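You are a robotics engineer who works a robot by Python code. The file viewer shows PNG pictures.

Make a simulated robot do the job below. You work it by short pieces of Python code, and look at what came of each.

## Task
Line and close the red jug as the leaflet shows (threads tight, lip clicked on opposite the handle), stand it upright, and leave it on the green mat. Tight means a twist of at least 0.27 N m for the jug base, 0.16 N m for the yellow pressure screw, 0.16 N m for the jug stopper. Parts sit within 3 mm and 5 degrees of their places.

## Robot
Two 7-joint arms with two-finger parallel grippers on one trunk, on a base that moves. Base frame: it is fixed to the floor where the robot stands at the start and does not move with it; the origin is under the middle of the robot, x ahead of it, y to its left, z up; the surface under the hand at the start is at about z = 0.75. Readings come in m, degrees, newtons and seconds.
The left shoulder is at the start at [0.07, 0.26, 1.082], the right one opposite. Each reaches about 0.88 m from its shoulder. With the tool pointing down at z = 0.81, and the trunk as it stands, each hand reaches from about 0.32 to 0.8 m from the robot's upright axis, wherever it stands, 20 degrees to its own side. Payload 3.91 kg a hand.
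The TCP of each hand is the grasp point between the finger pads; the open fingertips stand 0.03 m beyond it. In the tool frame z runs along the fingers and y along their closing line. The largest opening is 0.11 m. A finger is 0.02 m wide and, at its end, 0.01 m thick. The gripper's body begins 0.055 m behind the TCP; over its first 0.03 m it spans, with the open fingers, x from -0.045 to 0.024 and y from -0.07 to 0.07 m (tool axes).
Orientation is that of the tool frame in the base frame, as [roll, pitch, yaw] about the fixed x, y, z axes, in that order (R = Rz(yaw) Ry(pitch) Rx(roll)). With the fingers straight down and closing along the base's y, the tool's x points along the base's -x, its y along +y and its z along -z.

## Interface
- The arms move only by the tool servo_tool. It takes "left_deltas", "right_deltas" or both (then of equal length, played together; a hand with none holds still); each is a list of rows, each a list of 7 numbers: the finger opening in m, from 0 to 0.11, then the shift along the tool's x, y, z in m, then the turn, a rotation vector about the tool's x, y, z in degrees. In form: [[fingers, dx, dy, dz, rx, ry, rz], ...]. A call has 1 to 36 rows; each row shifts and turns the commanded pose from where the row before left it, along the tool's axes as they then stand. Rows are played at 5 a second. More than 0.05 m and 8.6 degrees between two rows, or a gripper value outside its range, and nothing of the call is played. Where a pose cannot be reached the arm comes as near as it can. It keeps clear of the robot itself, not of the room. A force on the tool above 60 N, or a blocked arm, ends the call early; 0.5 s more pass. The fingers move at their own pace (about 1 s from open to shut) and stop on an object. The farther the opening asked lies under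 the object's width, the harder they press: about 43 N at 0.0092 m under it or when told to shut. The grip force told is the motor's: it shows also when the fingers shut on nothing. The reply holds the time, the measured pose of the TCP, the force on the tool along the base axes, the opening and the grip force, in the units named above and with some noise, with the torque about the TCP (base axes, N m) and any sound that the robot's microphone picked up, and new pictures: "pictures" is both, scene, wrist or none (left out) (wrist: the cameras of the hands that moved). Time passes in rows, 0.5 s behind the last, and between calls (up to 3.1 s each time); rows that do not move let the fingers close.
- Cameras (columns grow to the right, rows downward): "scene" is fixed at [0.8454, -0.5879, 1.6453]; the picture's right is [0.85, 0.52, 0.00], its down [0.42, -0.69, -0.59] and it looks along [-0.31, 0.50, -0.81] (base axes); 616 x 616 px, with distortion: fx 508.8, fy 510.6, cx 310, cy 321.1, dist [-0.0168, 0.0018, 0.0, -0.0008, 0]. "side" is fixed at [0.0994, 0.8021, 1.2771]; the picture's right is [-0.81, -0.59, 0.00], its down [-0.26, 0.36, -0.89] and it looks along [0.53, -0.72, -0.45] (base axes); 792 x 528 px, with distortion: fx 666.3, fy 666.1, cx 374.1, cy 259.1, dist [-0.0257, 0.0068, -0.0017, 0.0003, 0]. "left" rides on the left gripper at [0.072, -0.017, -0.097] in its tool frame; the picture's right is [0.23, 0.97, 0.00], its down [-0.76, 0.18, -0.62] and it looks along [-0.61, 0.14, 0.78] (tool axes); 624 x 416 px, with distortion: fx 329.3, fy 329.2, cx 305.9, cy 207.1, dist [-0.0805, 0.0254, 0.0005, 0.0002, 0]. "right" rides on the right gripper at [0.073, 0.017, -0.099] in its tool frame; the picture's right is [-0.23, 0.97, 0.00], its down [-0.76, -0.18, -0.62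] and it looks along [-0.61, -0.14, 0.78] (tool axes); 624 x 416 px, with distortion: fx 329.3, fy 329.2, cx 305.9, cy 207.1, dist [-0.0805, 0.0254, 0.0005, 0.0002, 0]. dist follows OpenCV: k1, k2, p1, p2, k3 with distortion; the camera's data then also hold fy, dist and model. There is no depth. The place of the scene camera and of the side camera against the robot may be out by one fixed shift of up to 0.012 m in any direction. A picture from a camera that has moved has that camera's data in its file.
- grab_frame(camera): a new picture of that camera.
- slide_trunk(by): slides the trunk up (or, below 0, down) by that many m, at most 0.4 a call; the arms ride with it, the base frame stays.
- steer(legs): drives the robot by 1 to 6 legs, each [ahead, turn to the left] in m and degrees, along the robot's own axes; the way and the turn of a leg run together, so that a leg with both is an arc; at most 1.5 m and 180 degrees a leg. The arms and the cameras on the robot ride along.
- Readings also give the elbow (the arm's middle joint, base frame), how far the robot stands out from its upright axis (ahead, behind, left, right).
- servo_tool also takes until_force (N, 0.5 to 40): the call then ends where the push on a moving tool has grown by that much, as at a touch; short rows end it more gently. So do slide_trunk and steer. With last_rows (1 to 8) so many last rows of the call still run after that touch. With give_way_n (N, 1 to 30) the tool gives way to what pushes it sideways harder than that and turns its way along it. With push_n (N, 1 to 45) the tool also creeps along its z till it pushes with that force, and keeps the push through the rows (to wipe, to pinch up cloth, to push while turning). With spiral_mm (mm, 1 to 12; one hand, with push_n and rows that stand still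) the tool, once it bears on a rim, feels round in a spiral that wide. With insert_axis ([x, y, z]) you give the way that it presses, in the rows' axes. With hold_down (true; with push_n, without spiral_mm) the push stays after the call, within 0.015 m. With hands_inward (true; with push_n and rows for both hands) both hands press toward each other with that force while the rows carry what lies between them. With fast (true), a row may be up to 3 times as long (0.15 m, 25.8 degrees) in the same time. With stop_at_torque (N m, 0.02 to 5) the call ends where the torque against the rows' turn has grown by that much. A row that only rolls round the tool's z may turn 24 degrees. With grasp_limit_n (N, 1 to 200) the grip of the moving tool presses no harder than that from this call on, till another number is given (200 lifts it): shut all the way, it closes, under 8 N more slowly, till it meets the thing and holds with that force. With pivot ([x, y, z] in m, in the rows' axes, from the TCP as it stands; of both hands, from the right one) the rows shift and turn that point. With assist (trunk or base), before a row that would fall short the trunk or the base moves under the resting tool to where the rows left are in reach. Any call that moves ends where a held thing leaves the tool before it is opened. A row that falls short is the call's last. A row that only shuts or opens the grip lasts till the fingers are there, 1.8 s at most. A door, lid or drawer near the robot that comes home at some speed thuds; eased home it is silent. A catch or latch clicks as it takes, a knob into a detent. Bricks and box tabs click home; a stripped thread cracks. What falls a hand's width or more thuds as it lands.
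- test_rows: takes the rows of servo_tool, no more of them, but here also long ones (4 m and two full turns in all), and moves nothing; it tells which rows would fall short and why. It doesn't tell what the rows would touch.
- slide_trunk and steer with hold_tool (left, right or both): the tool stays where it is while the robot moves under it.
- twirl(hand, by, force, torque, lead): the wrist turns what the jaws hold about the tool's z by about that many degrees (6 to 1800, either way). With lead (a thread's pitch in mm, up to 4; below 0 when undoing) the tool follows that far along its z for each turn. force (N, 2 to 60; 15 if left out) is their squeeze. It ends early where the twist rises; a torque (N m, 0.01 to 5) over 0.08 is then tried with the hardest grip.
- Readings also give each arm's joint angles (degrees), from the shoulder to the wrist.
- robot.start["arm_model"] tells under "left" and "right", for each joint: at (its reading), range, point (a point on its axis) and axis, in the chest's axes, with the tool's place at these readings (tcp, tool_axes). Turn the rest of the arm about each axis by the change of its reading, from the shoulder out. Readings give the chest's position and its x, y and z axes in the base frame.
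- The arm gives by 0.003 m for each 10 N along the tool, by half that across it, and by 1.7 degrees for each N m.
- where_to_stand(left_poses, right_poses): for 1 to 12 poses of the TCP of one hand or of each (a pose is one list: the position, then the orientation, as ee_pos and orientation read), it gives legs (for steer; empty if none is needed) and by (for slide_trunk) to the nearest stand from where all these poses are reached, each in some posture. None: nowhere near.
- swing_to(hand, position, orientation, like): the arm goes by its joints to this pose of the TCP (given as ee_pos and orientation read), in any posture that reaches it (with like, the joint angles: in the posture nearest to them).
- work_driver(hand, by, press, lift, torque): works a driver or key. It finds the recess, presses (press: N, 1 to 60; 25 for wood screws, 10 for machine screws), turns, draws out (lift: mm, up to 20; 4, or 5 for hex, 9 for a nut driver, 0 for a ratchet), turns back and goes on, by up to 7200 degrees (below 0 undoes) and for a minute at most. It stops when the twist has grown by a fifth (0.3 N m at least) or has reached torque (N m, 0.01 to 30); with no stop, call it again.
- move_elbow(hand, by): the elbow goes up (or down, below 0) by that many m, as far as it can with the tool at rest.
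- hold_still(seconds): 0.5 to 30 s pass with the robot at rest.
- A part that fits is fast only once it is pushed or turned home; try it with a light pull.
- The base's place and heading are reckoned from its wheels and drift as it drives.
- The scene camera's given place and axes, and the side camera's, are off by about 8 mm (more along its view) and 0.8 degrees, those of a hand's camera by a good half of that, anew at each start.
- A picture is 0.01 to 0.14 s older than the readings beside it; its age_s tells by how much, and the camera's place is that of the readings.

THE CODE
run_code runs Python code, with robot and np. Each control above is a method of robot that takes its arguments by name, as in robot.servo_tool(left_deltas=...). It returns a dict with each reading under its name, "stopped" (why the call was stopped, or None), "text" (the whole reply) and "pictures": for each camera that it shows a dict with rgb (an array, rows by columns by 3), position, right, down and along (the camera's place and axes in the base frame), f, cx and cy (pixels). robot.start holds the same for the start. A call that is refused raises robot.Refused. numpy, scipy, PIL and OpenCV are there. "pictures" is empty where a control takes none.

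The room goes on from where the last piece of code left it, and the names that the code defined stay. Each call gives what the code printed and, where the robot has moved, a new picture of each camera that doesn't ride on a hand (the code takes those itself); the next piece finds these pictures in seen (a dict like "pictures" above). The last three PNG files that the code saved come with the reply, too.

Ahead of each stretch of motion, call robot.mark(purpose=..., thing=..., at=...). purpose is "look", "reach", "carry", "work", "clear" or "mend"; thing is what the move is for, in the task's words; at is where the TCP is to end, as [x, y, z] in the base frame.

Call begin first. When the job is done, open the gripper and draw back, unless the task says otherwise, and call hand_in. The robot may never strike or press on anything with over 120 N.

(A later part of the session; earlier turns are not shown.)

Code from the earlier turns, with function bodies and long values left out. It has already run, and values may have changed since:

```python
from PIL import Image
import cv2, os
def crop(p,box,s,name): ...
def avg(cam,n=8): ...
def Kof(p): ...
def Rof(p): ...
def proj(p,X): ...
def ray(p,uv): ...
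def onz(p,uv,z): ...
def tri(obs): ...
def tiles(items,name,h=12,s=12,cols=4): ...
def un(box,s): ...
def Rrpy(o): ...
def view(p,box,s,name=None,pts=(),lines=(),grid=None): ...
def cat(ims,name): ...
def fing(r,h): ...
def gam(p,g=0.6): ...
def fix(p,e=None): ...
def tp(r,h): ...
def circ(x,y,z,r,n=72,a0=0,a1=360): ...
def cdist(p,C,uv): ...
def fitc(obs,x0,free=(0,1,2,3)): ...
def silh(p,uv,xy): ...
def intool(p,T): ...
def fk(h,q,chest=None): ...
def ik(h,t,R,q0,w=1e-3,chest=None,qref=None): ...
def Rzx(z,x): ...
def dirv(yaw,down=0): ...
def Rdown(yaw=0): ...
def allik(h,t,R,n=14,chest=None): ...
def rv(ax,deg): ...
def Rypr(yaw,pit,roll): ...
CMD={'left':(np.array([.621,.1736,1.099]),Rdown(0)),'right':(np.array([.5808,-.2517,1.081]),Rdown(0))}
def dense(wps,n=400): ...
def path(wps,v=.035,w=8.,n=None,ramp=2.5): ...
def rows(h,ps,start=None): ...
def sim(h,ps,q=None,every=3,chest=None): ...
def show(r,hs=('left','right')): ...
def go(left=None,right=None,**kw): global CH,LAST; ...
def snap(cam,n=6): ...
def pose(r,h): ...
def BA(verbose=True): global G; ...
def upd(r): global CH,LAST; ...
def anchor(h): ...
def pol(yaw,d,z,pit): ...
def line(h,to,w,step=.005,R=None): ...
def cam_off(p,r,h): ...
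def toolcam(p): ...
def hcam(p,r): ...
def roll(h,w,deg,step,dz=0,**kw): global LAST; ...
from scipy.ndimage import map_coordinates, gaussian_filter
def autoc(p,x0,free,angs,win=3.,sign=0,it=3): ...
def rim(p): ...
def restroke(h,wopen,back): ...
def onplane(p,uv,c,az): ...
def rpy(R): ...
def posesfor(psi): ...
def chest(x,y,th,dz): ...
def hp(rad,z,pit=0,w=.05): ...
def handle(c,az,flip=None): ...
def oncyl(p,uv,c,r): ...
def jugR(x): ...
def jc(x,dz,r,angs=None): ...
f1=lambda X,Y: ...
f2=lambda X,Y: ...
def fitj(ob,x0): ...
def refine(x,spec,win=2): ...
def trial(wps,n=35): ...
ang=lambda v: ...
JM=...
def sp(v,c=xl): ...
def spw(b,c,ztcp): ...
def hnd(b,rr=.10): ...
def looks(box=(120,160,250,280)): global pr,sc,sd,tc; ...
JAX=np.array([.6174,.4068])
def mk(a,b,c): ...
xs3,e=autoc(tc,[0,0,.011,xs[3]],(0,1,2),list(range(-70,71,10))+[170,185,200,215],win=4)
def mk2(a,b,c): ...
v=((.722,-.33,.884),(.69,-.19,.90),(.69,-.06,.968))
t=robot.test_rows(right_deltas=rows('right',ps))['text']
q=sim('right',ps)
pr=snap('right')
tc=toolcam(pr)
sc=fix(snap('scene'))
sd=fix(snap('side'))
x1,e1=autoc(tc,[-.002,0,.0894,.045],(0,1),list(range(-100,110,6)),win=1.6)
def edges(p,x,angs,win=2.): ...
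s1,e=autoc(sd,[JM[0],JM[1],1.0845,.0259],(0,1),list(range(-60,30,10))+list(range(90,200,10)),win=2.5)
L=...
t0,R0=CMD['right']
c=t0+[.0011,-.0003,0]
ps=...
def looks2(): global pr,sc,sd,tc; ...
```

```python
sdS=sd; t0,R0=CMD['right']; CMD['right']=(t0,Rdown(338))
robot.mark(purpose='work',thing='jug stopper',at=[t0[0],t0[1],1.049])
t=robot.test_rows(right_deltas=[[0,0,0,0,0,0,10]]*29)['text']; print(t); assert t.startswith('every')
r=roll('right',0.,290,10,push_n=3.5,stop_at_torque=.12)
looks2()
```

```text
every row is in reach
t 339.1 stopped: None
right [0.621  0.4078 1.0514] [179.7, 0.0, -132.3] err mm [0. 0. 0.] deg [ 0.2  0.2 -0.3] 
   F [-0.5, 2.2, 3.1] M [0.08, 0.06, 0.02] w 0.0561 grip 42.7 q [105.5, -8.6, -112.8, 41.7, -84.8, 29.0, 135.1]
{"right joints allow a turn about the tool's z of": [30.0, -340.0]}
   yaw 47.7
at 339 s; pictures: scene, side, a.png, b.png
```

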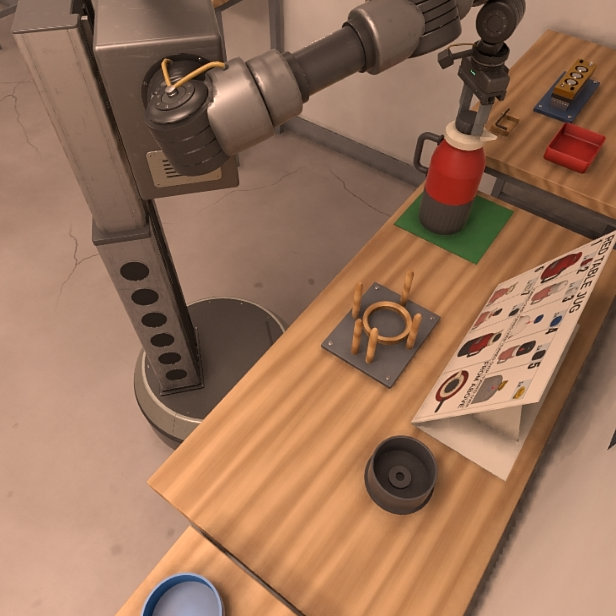

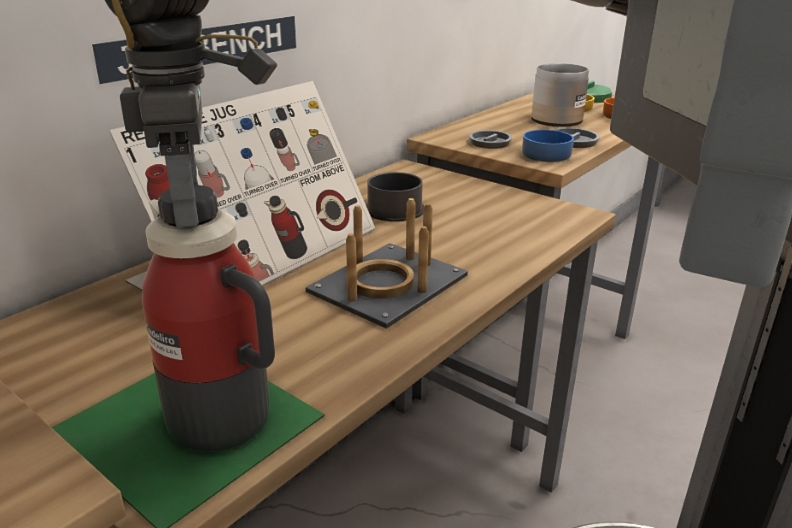

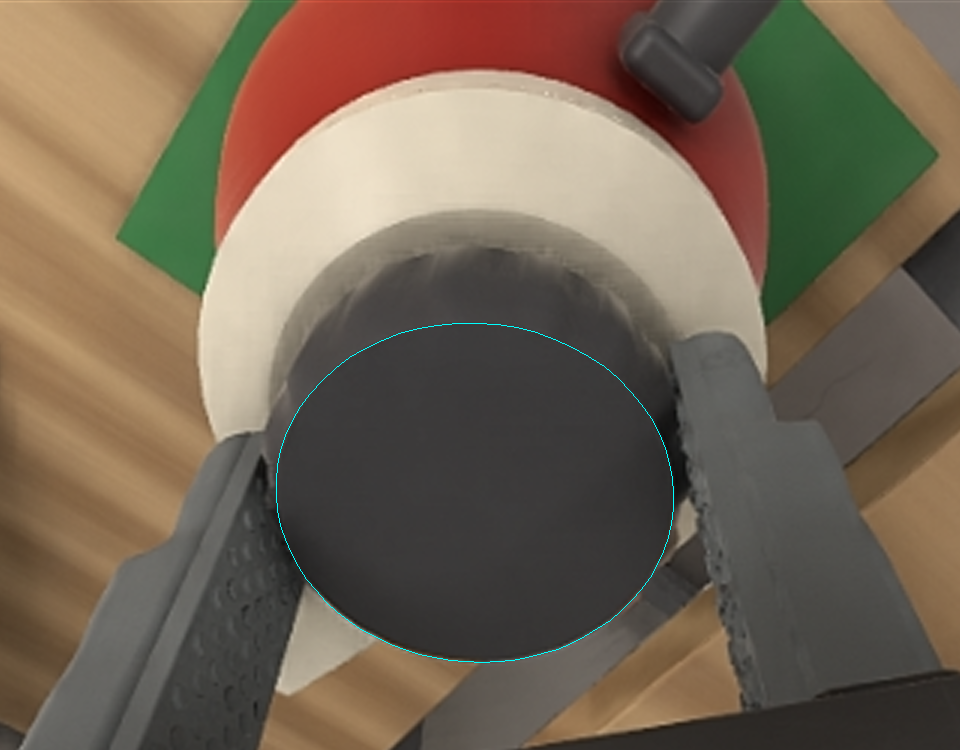

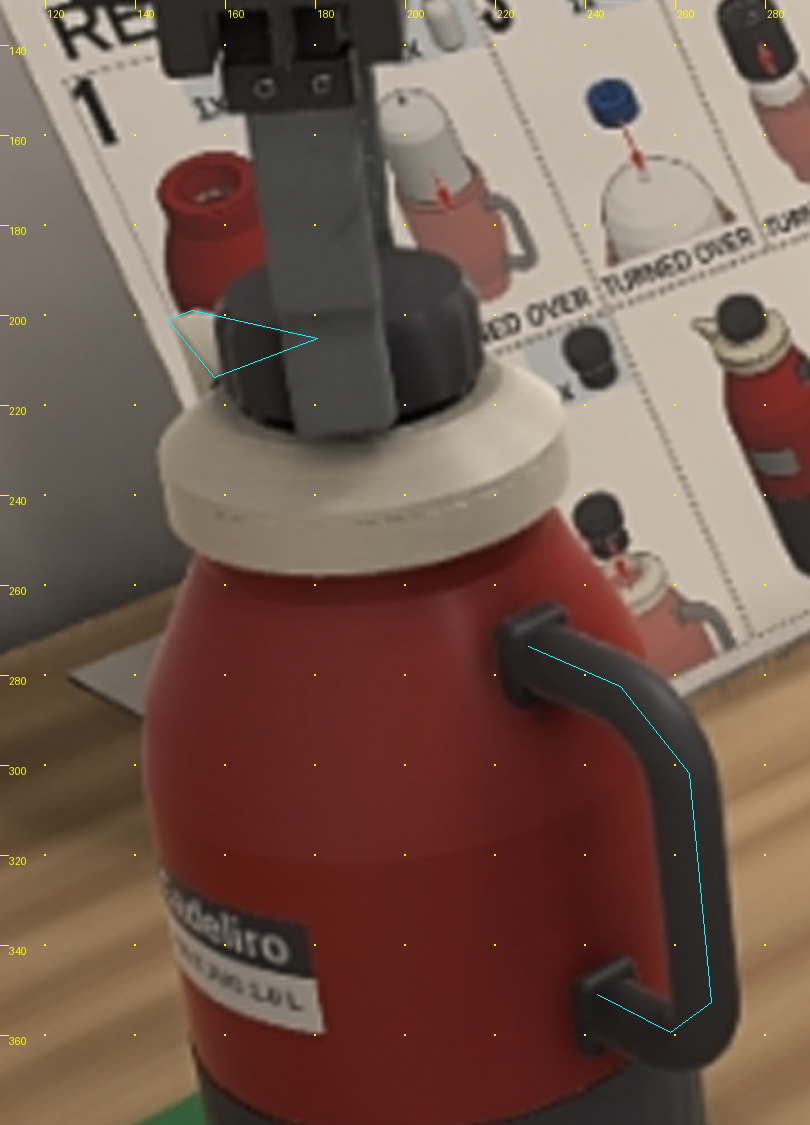

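```python
t0,R0=CMD['right']
t=robot.test_rows(right_deltas=[[.067,0,0,0,0,0,-22.5]]*13)['text']; print(t); assert t.startswith('every')
go(right=[(t0+[-.0001,.0002,.0013],R0,.067)])
roll('right',.067,-292.5,22.5)
pr=snap('right'); tc=toolcam(pr)
xs4,e=autoc(tc,xs3,(0,1,2),list(range(-70,71,10))+[150,160,170,185,200,215],win=3); print(xs4,e)
view(tc,(130,0,450,250),3,'a.png',lines=[circ(*xs4)])
```

```text
every row is in reach
t 340.0 stopped: None
right [0.6214 0.4085 1.0508] [179.8, -0.1, -132.1] err mm [ 0.5  0.5 -1.9] deg [ 0.1  0.2 -0.1] 
   F [-0.6, 0.4, -0.3] M [0.03, 0.0, -0.01] w 0.0673 grip 0.0 q [105.6, -8.5, -113.0, 41.9, -84.8, 29.2, 135.0]
{"right joints allow a turn about the tool's z of": [30.0, -340.0]}
t 343.1 stopped: None
right [0.62   0.4073 1.0507] [-179.8, -0.2, 160.9] err mm [0. 0. 0.] deg [-0.1  0.3  0.4] 
   F [0.1, 0.7, 0.2] M [0.04, -0.03, 0.01] w 0.0673 grip 0.1 q [114.3, -9.1, -135.1, 57.2, -59.0, 46.0, -137.3]
{"right joints allow a turn about the tool's z of": [330.0, -50.0]}
   yaw -19.1
[0.0001 0.0002 0.0111 0.0259] 0.57
at 343 s; pictures: scene, side, a.png
```

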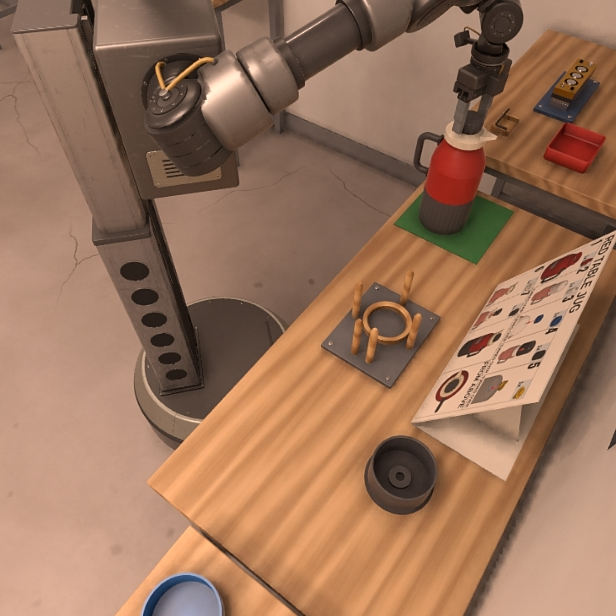

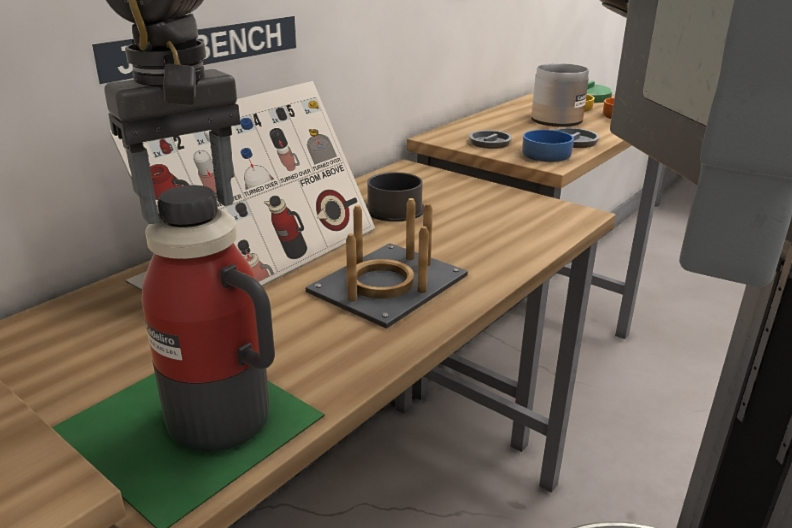

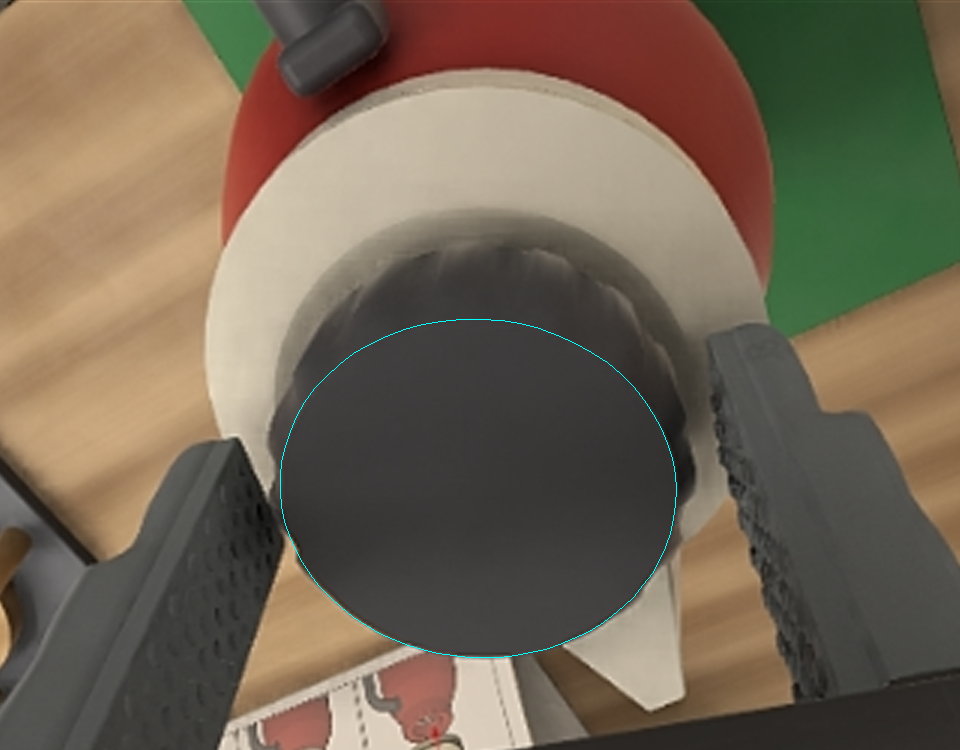

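```python
go(right=[(*CMD['right'],0.)])
r=roll('right',0.,297,9,push_n=6,stop_at_torque=.12)
print(r['right_moment'], r.get('heard'))
looks2()
```

```text
t 344.2 stopped: None
right [0.6212 0.4094 1.0519] [-179.7, 0.0, 160.6] err mm [1.2 2.1 1.2] deg [-0.3  0.1  0.1] 
   F [0.1, 1.3, -0.1] M [-0.04, -0.03, 0.02] w 0.0562 grip 43.0 q [114.3, -9.2, -135.2, 56.9, -59.1, 46.2, -137.1]
{'left_mean force': [0.29, 0.07, 0.07], 'right_mean force': [-0.03, -0.17, 0.27], "right joints allow a turn about the tool's z of": [330.0, -50.0]}
t 351.3 stopped: None
right [0.6195 0.4087 1.0491] [-179.6, 0.0, -136.5] err mm [0. 0. 0.] deg [-0.3 -0.3  0. ] 
   F [0.1, 1.4, 4.7] M [-0.09, 0.06, 0.02] w 0.0562 grip 42.5 q [105.3, -9.1, -113.1, 41.3, -85.0, 28.9, 139.2]
{"right joints allow a turn about the tool's z of": [30.0, -340.0]}
   yaw 43.5
[-0.09, 0.06, 0.02] None
at 351 s; pictures: scene, side, a.png, b.png
```

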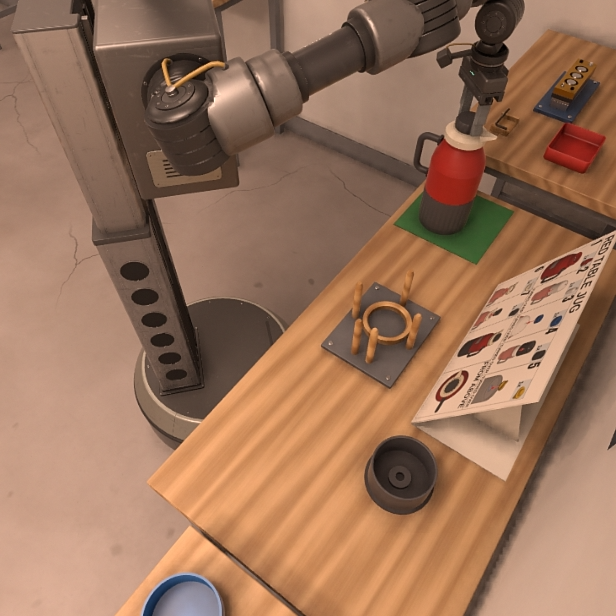

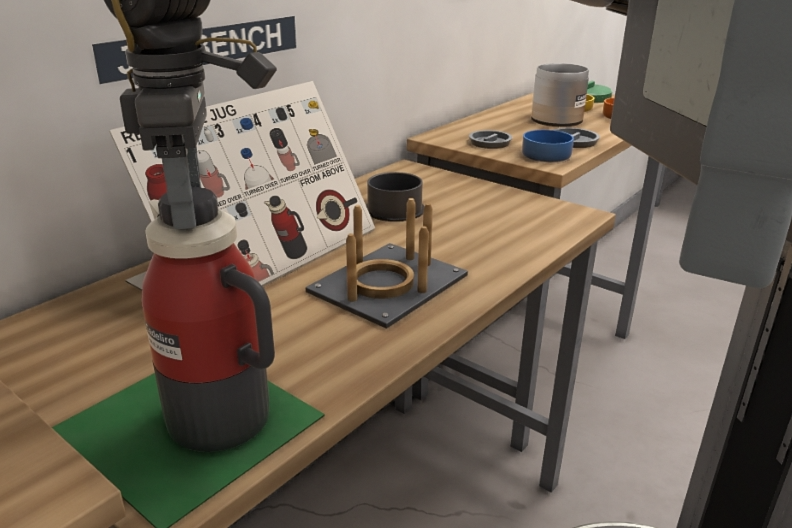

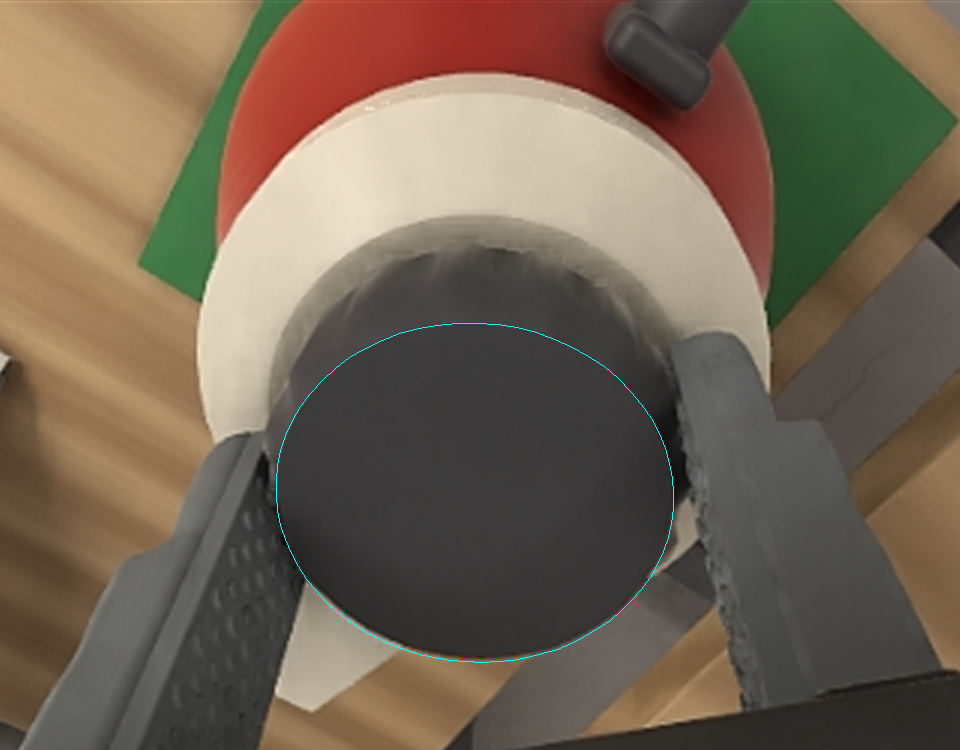

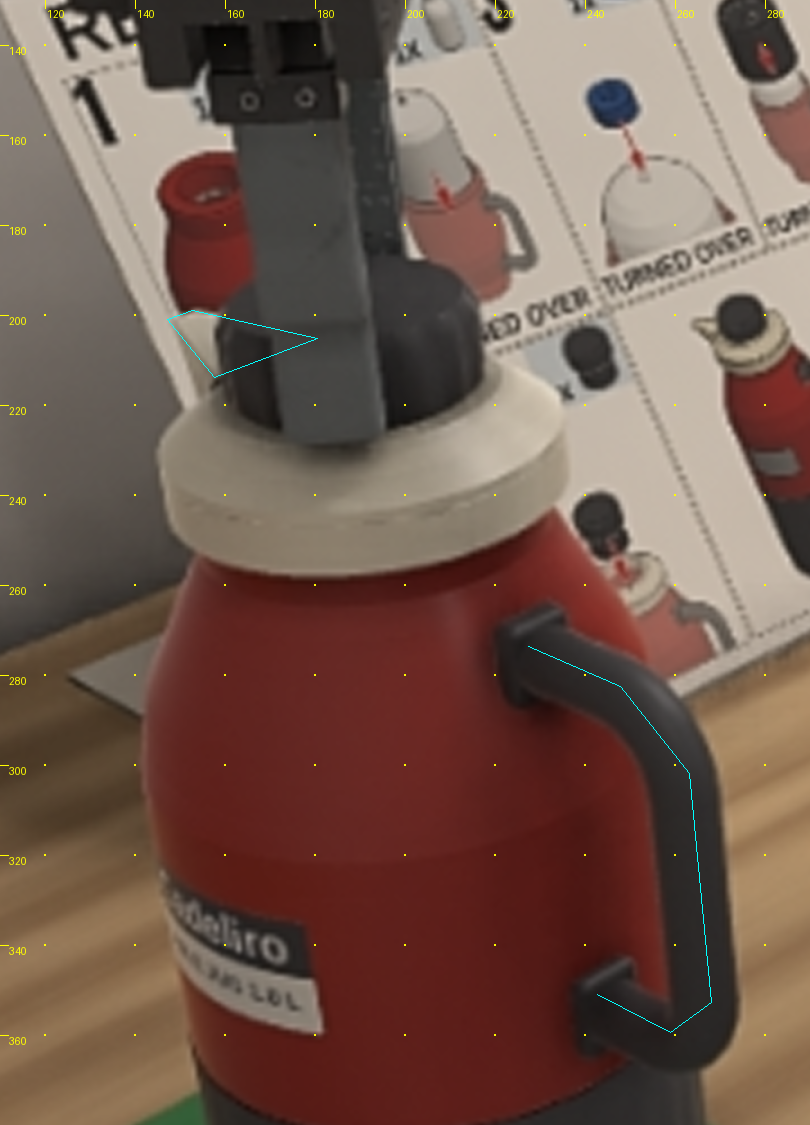

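```python
t0,R0=CMD['right']
t=robot.test_rows(right_deltas=[[.067,0,0,0,0,0,-22.5]]*10)['text']; print(t); assert t.startswith('every')
go(right=[(t0+[0,0,.0028],R0,.067)])
roll('right',.067,-225,22.5)
go(right=[(*CMD['right'],0.)])
sdB=fix(snap('side'))
r=roll('right',0.,224,8,push_n=6,stop_at_torque=.12)
print(r['right_moment'], r.get('heard'))
looks2()
```

```text
every row is in reach
t 352.1 stopped: None
right [0.6202 0.4077 1.0501] [-179.7, 0.0, -136.6] err mm [ 0.7 -1.  -1.8] deg [-0.2 -0.2 -0.1] 
   F [0.4, 0.5, 0.5] M [0.02, 0.02, -0.04] w 0.0674 grip 0.0 q [105.5, -8.9, -113.3, 41.7, -84.8, 29.1, 139.6]
{"right joints allow a turn about the tool's z of": [30.0, -340.0]}
t 354.6 stopped: None
right [0.6213 0.4093 1.0491] [179.9, 0.2, 88.8] err mm [0. 0. 0.] deg [-0.2 -0.1  0.3] 
   F [0.7, -0.3, -1.0] M [0.01, 0.01, 0.02] w 0.0674 grip 0.0 q [113.2, -9.0, -132.8, 55.7, -62.4, 44.2, -67.7]
{"right joints allow a turn about the tool's z of": [250.0, -120.0]}
   yaw -91.2
t 355.7 stopped: None
right [0.6209 0.4092 1.0488] [179.9, 0.1, 88.6] err mm [-0.4 -0.1 -0.3] deg [-0.1 -0.1  0.1] 
   F [-0.9, 1.4, -0.3] M [0.05, -0.03, 0.0] w 0.0565 grip 43.0 q [113.2, -8.8, -132.6, 55.9, -62.4, 44.0, -67.5]
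{'left_mean force': [0.05, 0.02, 0.07], 'right_mean force': [-0.72, 0.36, 0.17], "right joints allow a turn about the tool's z of": [250.0, -120.0]}
t 359.4 stopped: stopped in row 17 (right hand): the torque grew by the amount asked; the commanded pose is now the measured one
right [0.6192 0.4074 1.0481] [179.8, 0.1, -28.0] err mm [0. 0. 0.] deg [-0.1  0.2  0. ] 
   F [0.6, 0.0, 0.4] M [-0.03, 0.04, -0.14] w 0.0565 grip 43.5 q [105.7, -8.7, -114.5, 42.6, -83.6, 30.4, 31.8]
{"right joints allow a turn about the tool's z of": [140.0, -230.0], 'stopped in row 17 (right hand)': 'the torque grew by the amount asked; the commanded pose is now the measured one'}
   yaw 152.0
[-0.03, 0.04, -0.14] None
at 359 s; pictures: scene, side, a.png, b.png
```

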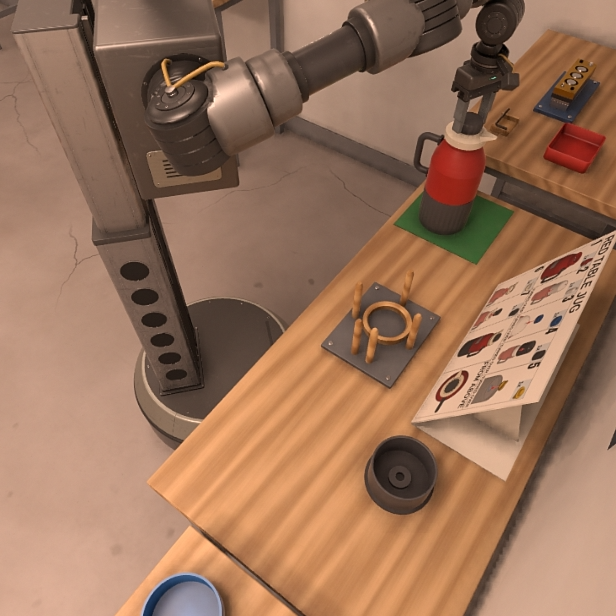

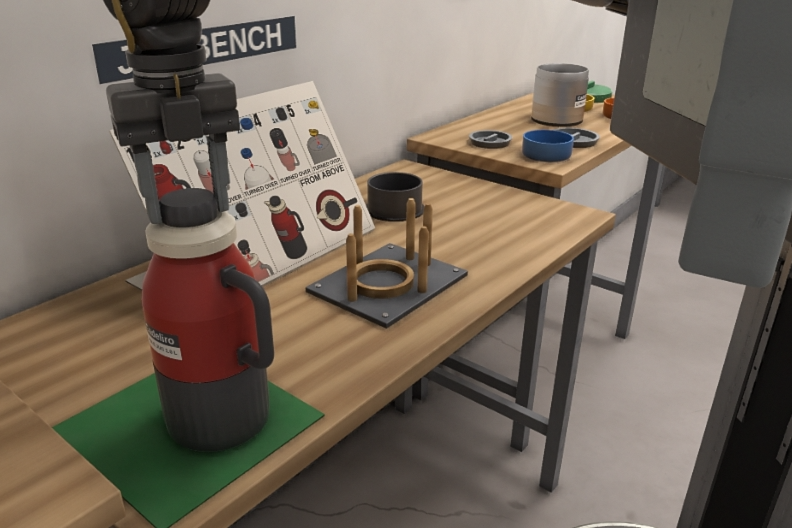

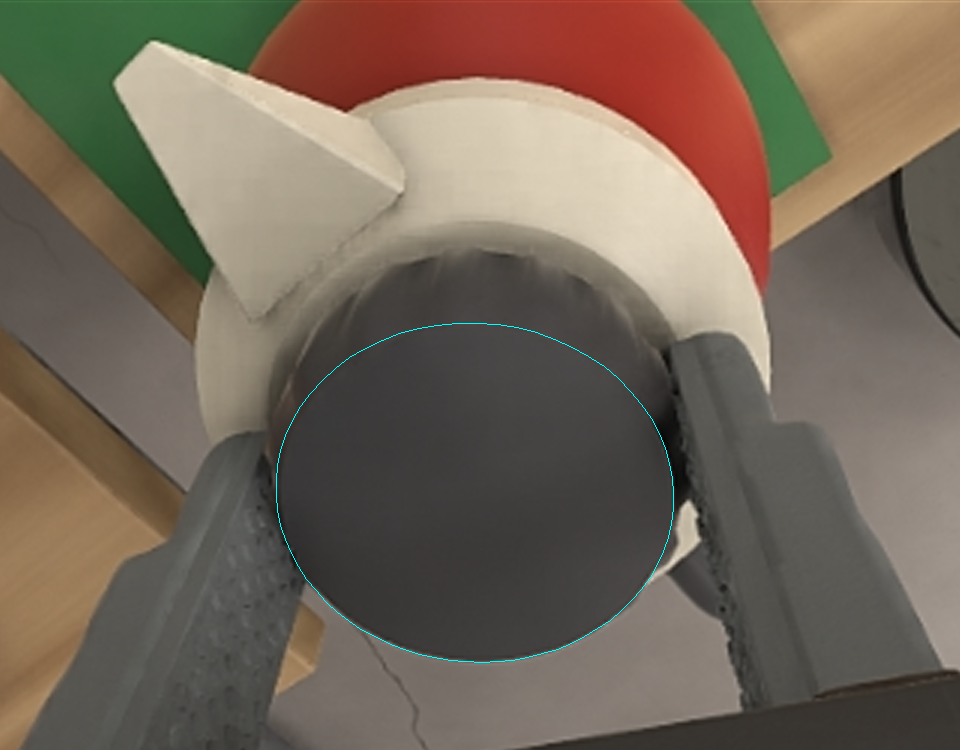

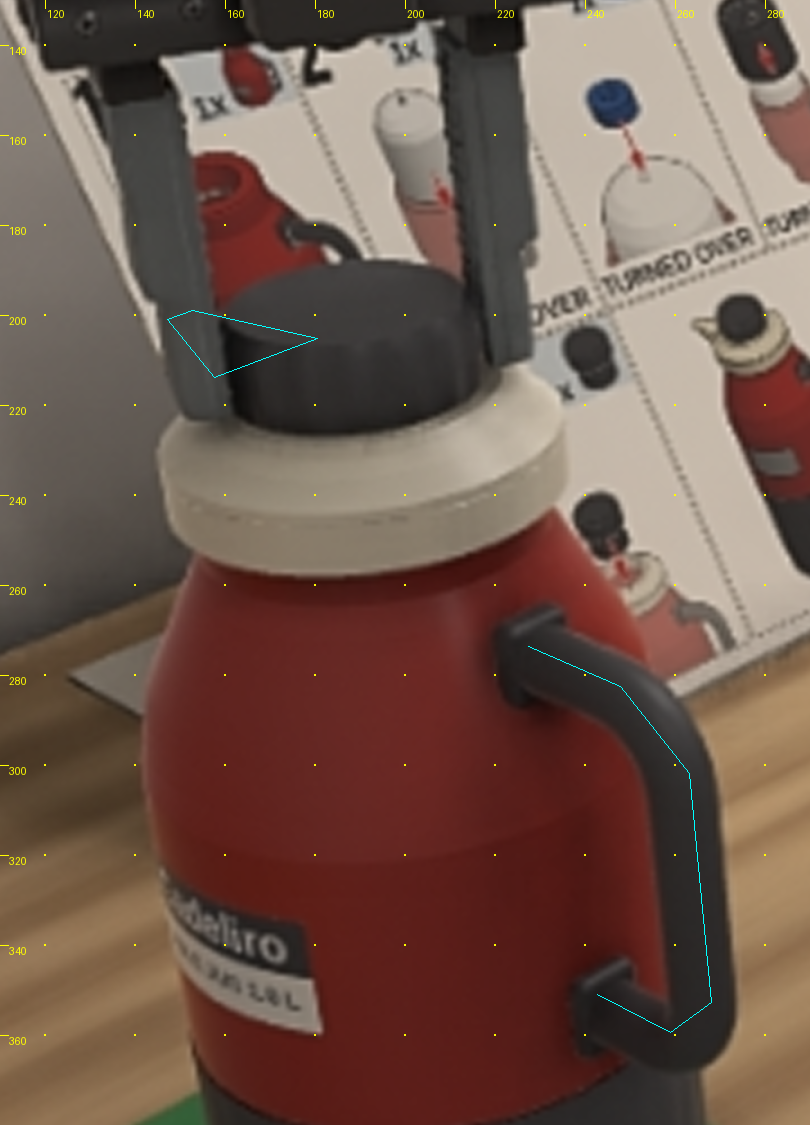

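```python
def shift(a,b,box=(255,370,215,285)):
    g=lambda p:p['rgb'][box[0]:box[1],box[2]:box[3]].astype(np.float32).mean(2)
    return cv2.findTransformECC(g(a),g(b),np.eye(2,3,dtype=np.float32),cv2.MOTION_TRANSLATION)[1][:,2]
sdC=sd
r=roll('right',0.,8,2,dz=.0025); print(r.get('heard'))
sd=fix(snap('side')); print('label shift px',shift(sdC,sd,(320,365,150,190)))
```

```text
t 360.6 stopped: None
right [0.6192 0.4073 1.048 ] [179.8, 0.1, -35.3] err mm [0. 0. 0.] deg [-0.1  0.2  0.7] 
   F [0.6, 0.1, 3.5] M [-0.07, -0.03, 0.28] w 0.0565 grip 43.4 q [106.2, -8.7, -115.8, 43.5, -82.4, 31.5, 40.1]
{"right joints allow a turn about the tool's z of": [130.0, -240.0]}
   yaw 144.7
None
label shift px [0.0032 0.0058]
at 361 s; pictures: scene, side
```

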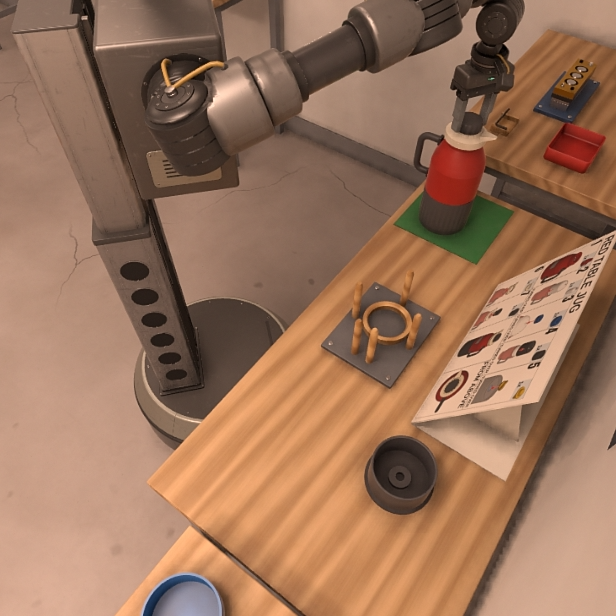

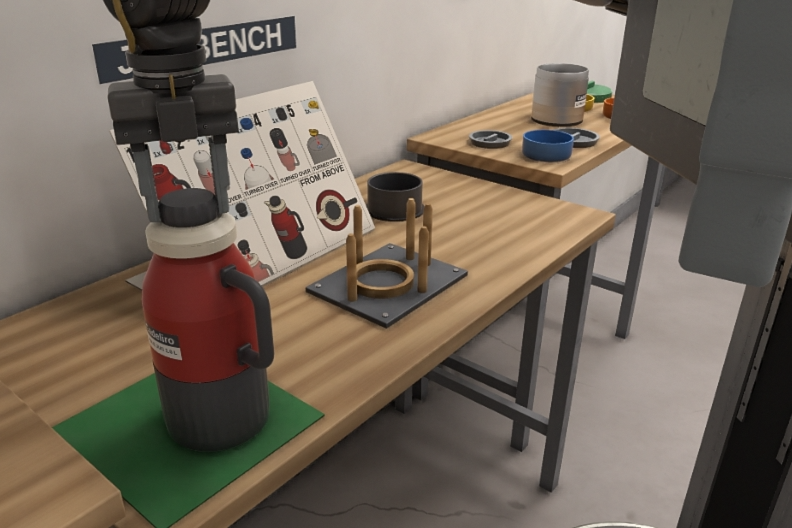

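```python
ms=[]
for i in range(3):
    r=robot.hold_still(seconds=.5); ms.append(r['right_moment'][2]); print(r['right_moment'],r['right_force'],r.get('heard'))
LAST=r; print(np.mean(ms))
looks2()
t0,R0=CMD['right']
wps=[[*t0,144,90,0,.085],[t0[0]-.002,t0[1]-.002,1.10,144,90,0,.085],[.585,.345,1.145,144,90,0,.085],[.56,.29,1.15,144,90,0,.085]]
ps=path(wps,v=.03); print(len(ps),robot.test_rows(right_deltas=rows('right',ps))['text'])
```

```text
[-0.03, 0.02, 0.26] [1.8, 0.6, 5.6] None
[-0.04, -0.04, 0.25] [0.8, -0.6, 4.2] None
[-0.01, 0.03, 0.22] [0.9, 0.9, 3.5] None
0.24333333333333332
10 every row is in reach
at 362 s; pictures: scene, side, a.png, b.png
```

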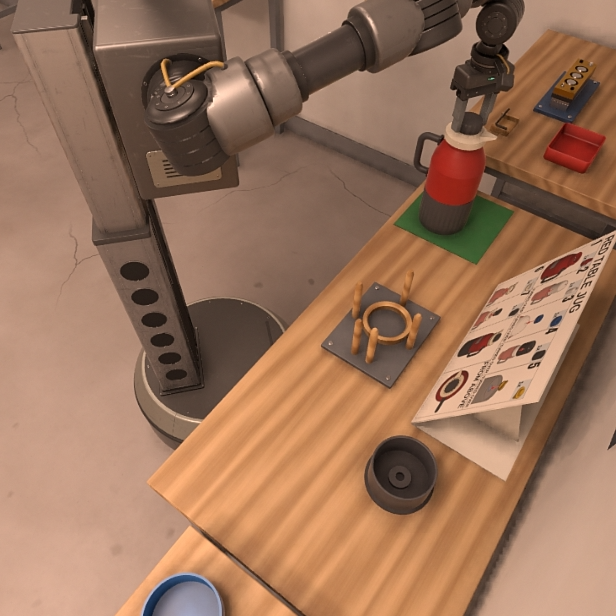

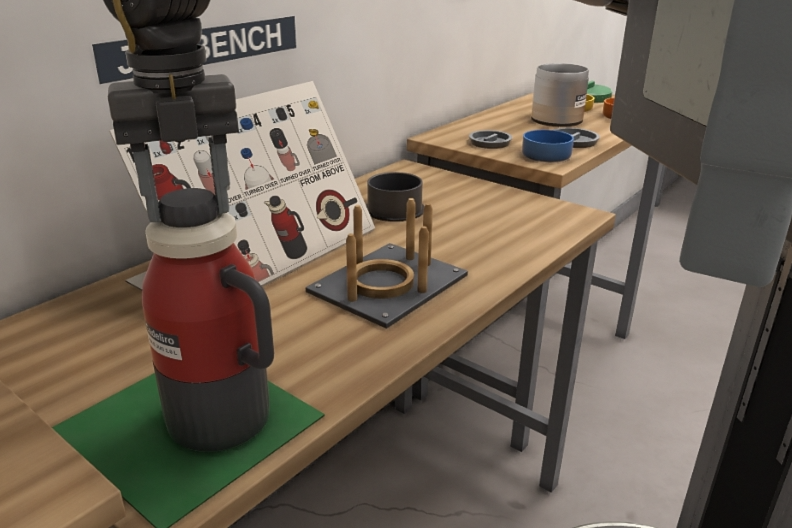

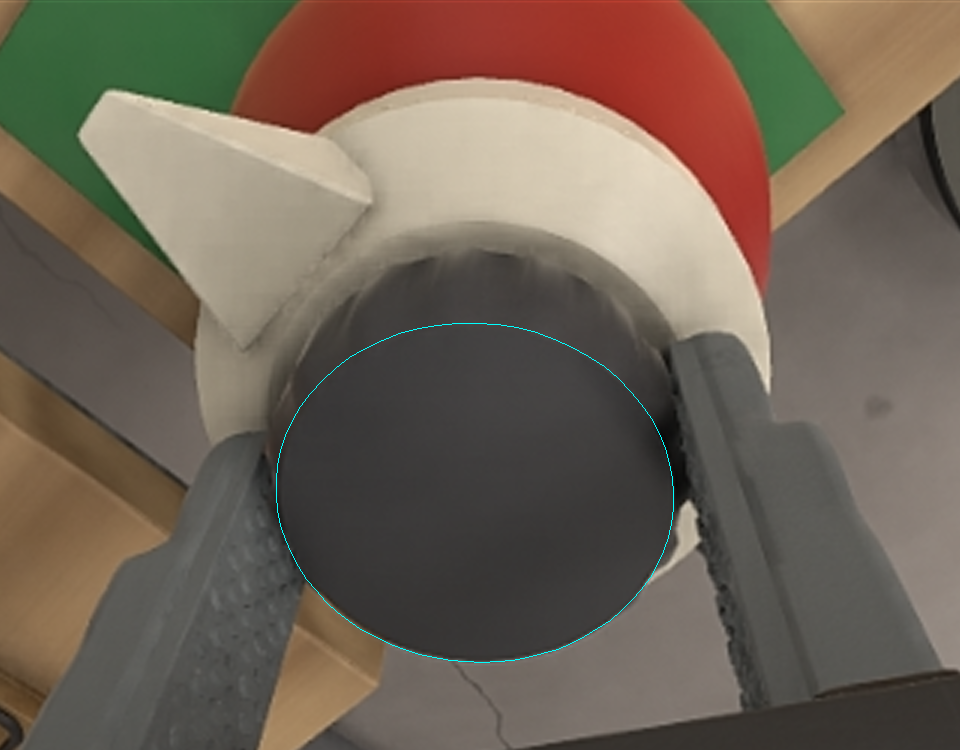

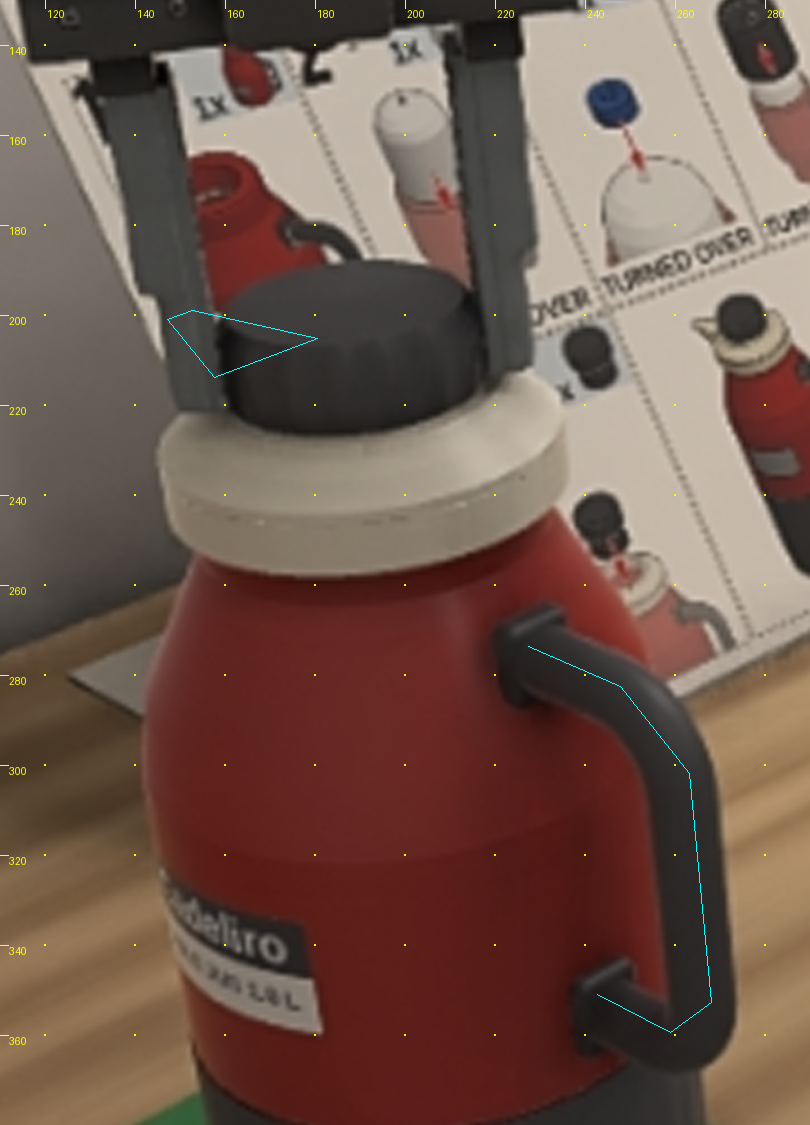

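```python
robot.mark(purpose='clear',thing='jug stopper',at=[.56,.29,1.15])
t0,R0=CMD['right']
r=go(right=[(t0+[0,0,.002],R0,.085)])
assert r['right_width']>.064
t0=CMD['right'][0]; wps[0][:3]=list(t0)
ps=path(wps,v=.03); t=robot.test_rows(right_deltas=rows('right',ps))['text']; assert t.startswith('every')
r=go(right=ps)
sc=fix(snap('scene')); sd=fix(snap('side'))
view(sd,(40,150,340,528),3,'a.png',lines=[hnd(177.3),spw(-2.4,JM,1.0232)])
view(sc,(385,95,525,270),6,'b.png',lines=[hnd(177.3),spw(-2.4,JM,1.0232)])
s0=robot.start['pictures']
im=Image.new('RGB',(1584,616+528)); im.paste(Image.fromarray(s0['scene']['rgb']),(0,0)); im.paste(Image.fromarray(sc['rgb']),(792,0)); im.paste(Image.fromarray(s0['side']['rgb']),(0,616)); im.paste(Image.fromarray(sd['rgb']),(792,616)); im.save('c.png')
```

```text
t 363.0 stopped: None
right [0.621  0.4082 1.0478] [179.9, 0.1, -35.8] err mm [ 1.8  0.9 -2.2] deg [-0.   0.1  0.2] 
   F [0.0, 0.4, -0.1] M [0.01, -0.03, -0.02] w 0.0855 grip 0.0 q [107.3, -8.6, -119.0, 45.8, -79.3, 34.3, 43.2]
{"right joints allow a turn about the tool's z of": [130.0, -240.0]}
t 365.4 stopped: None
right [0.5618 0.2911 1.1488] [180.0, 0.1, -35.8] err mm [ 1.8  1.1 -1.2] deg [0.1 0.1 0.2] 
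   F [0.6, 0.0, 0.9] M [0.02, -0.02, 0.01] w 0.0855 grip 0.0 q [127.2, 10.3, -112.4, 95.2, -71.6, 35.1, 73.4]
{"right joints allow a turn about the tool's z of": [100.0, -260.0]}
at 365 s; pictures: scene, side, a.png, b.png, c.png
```

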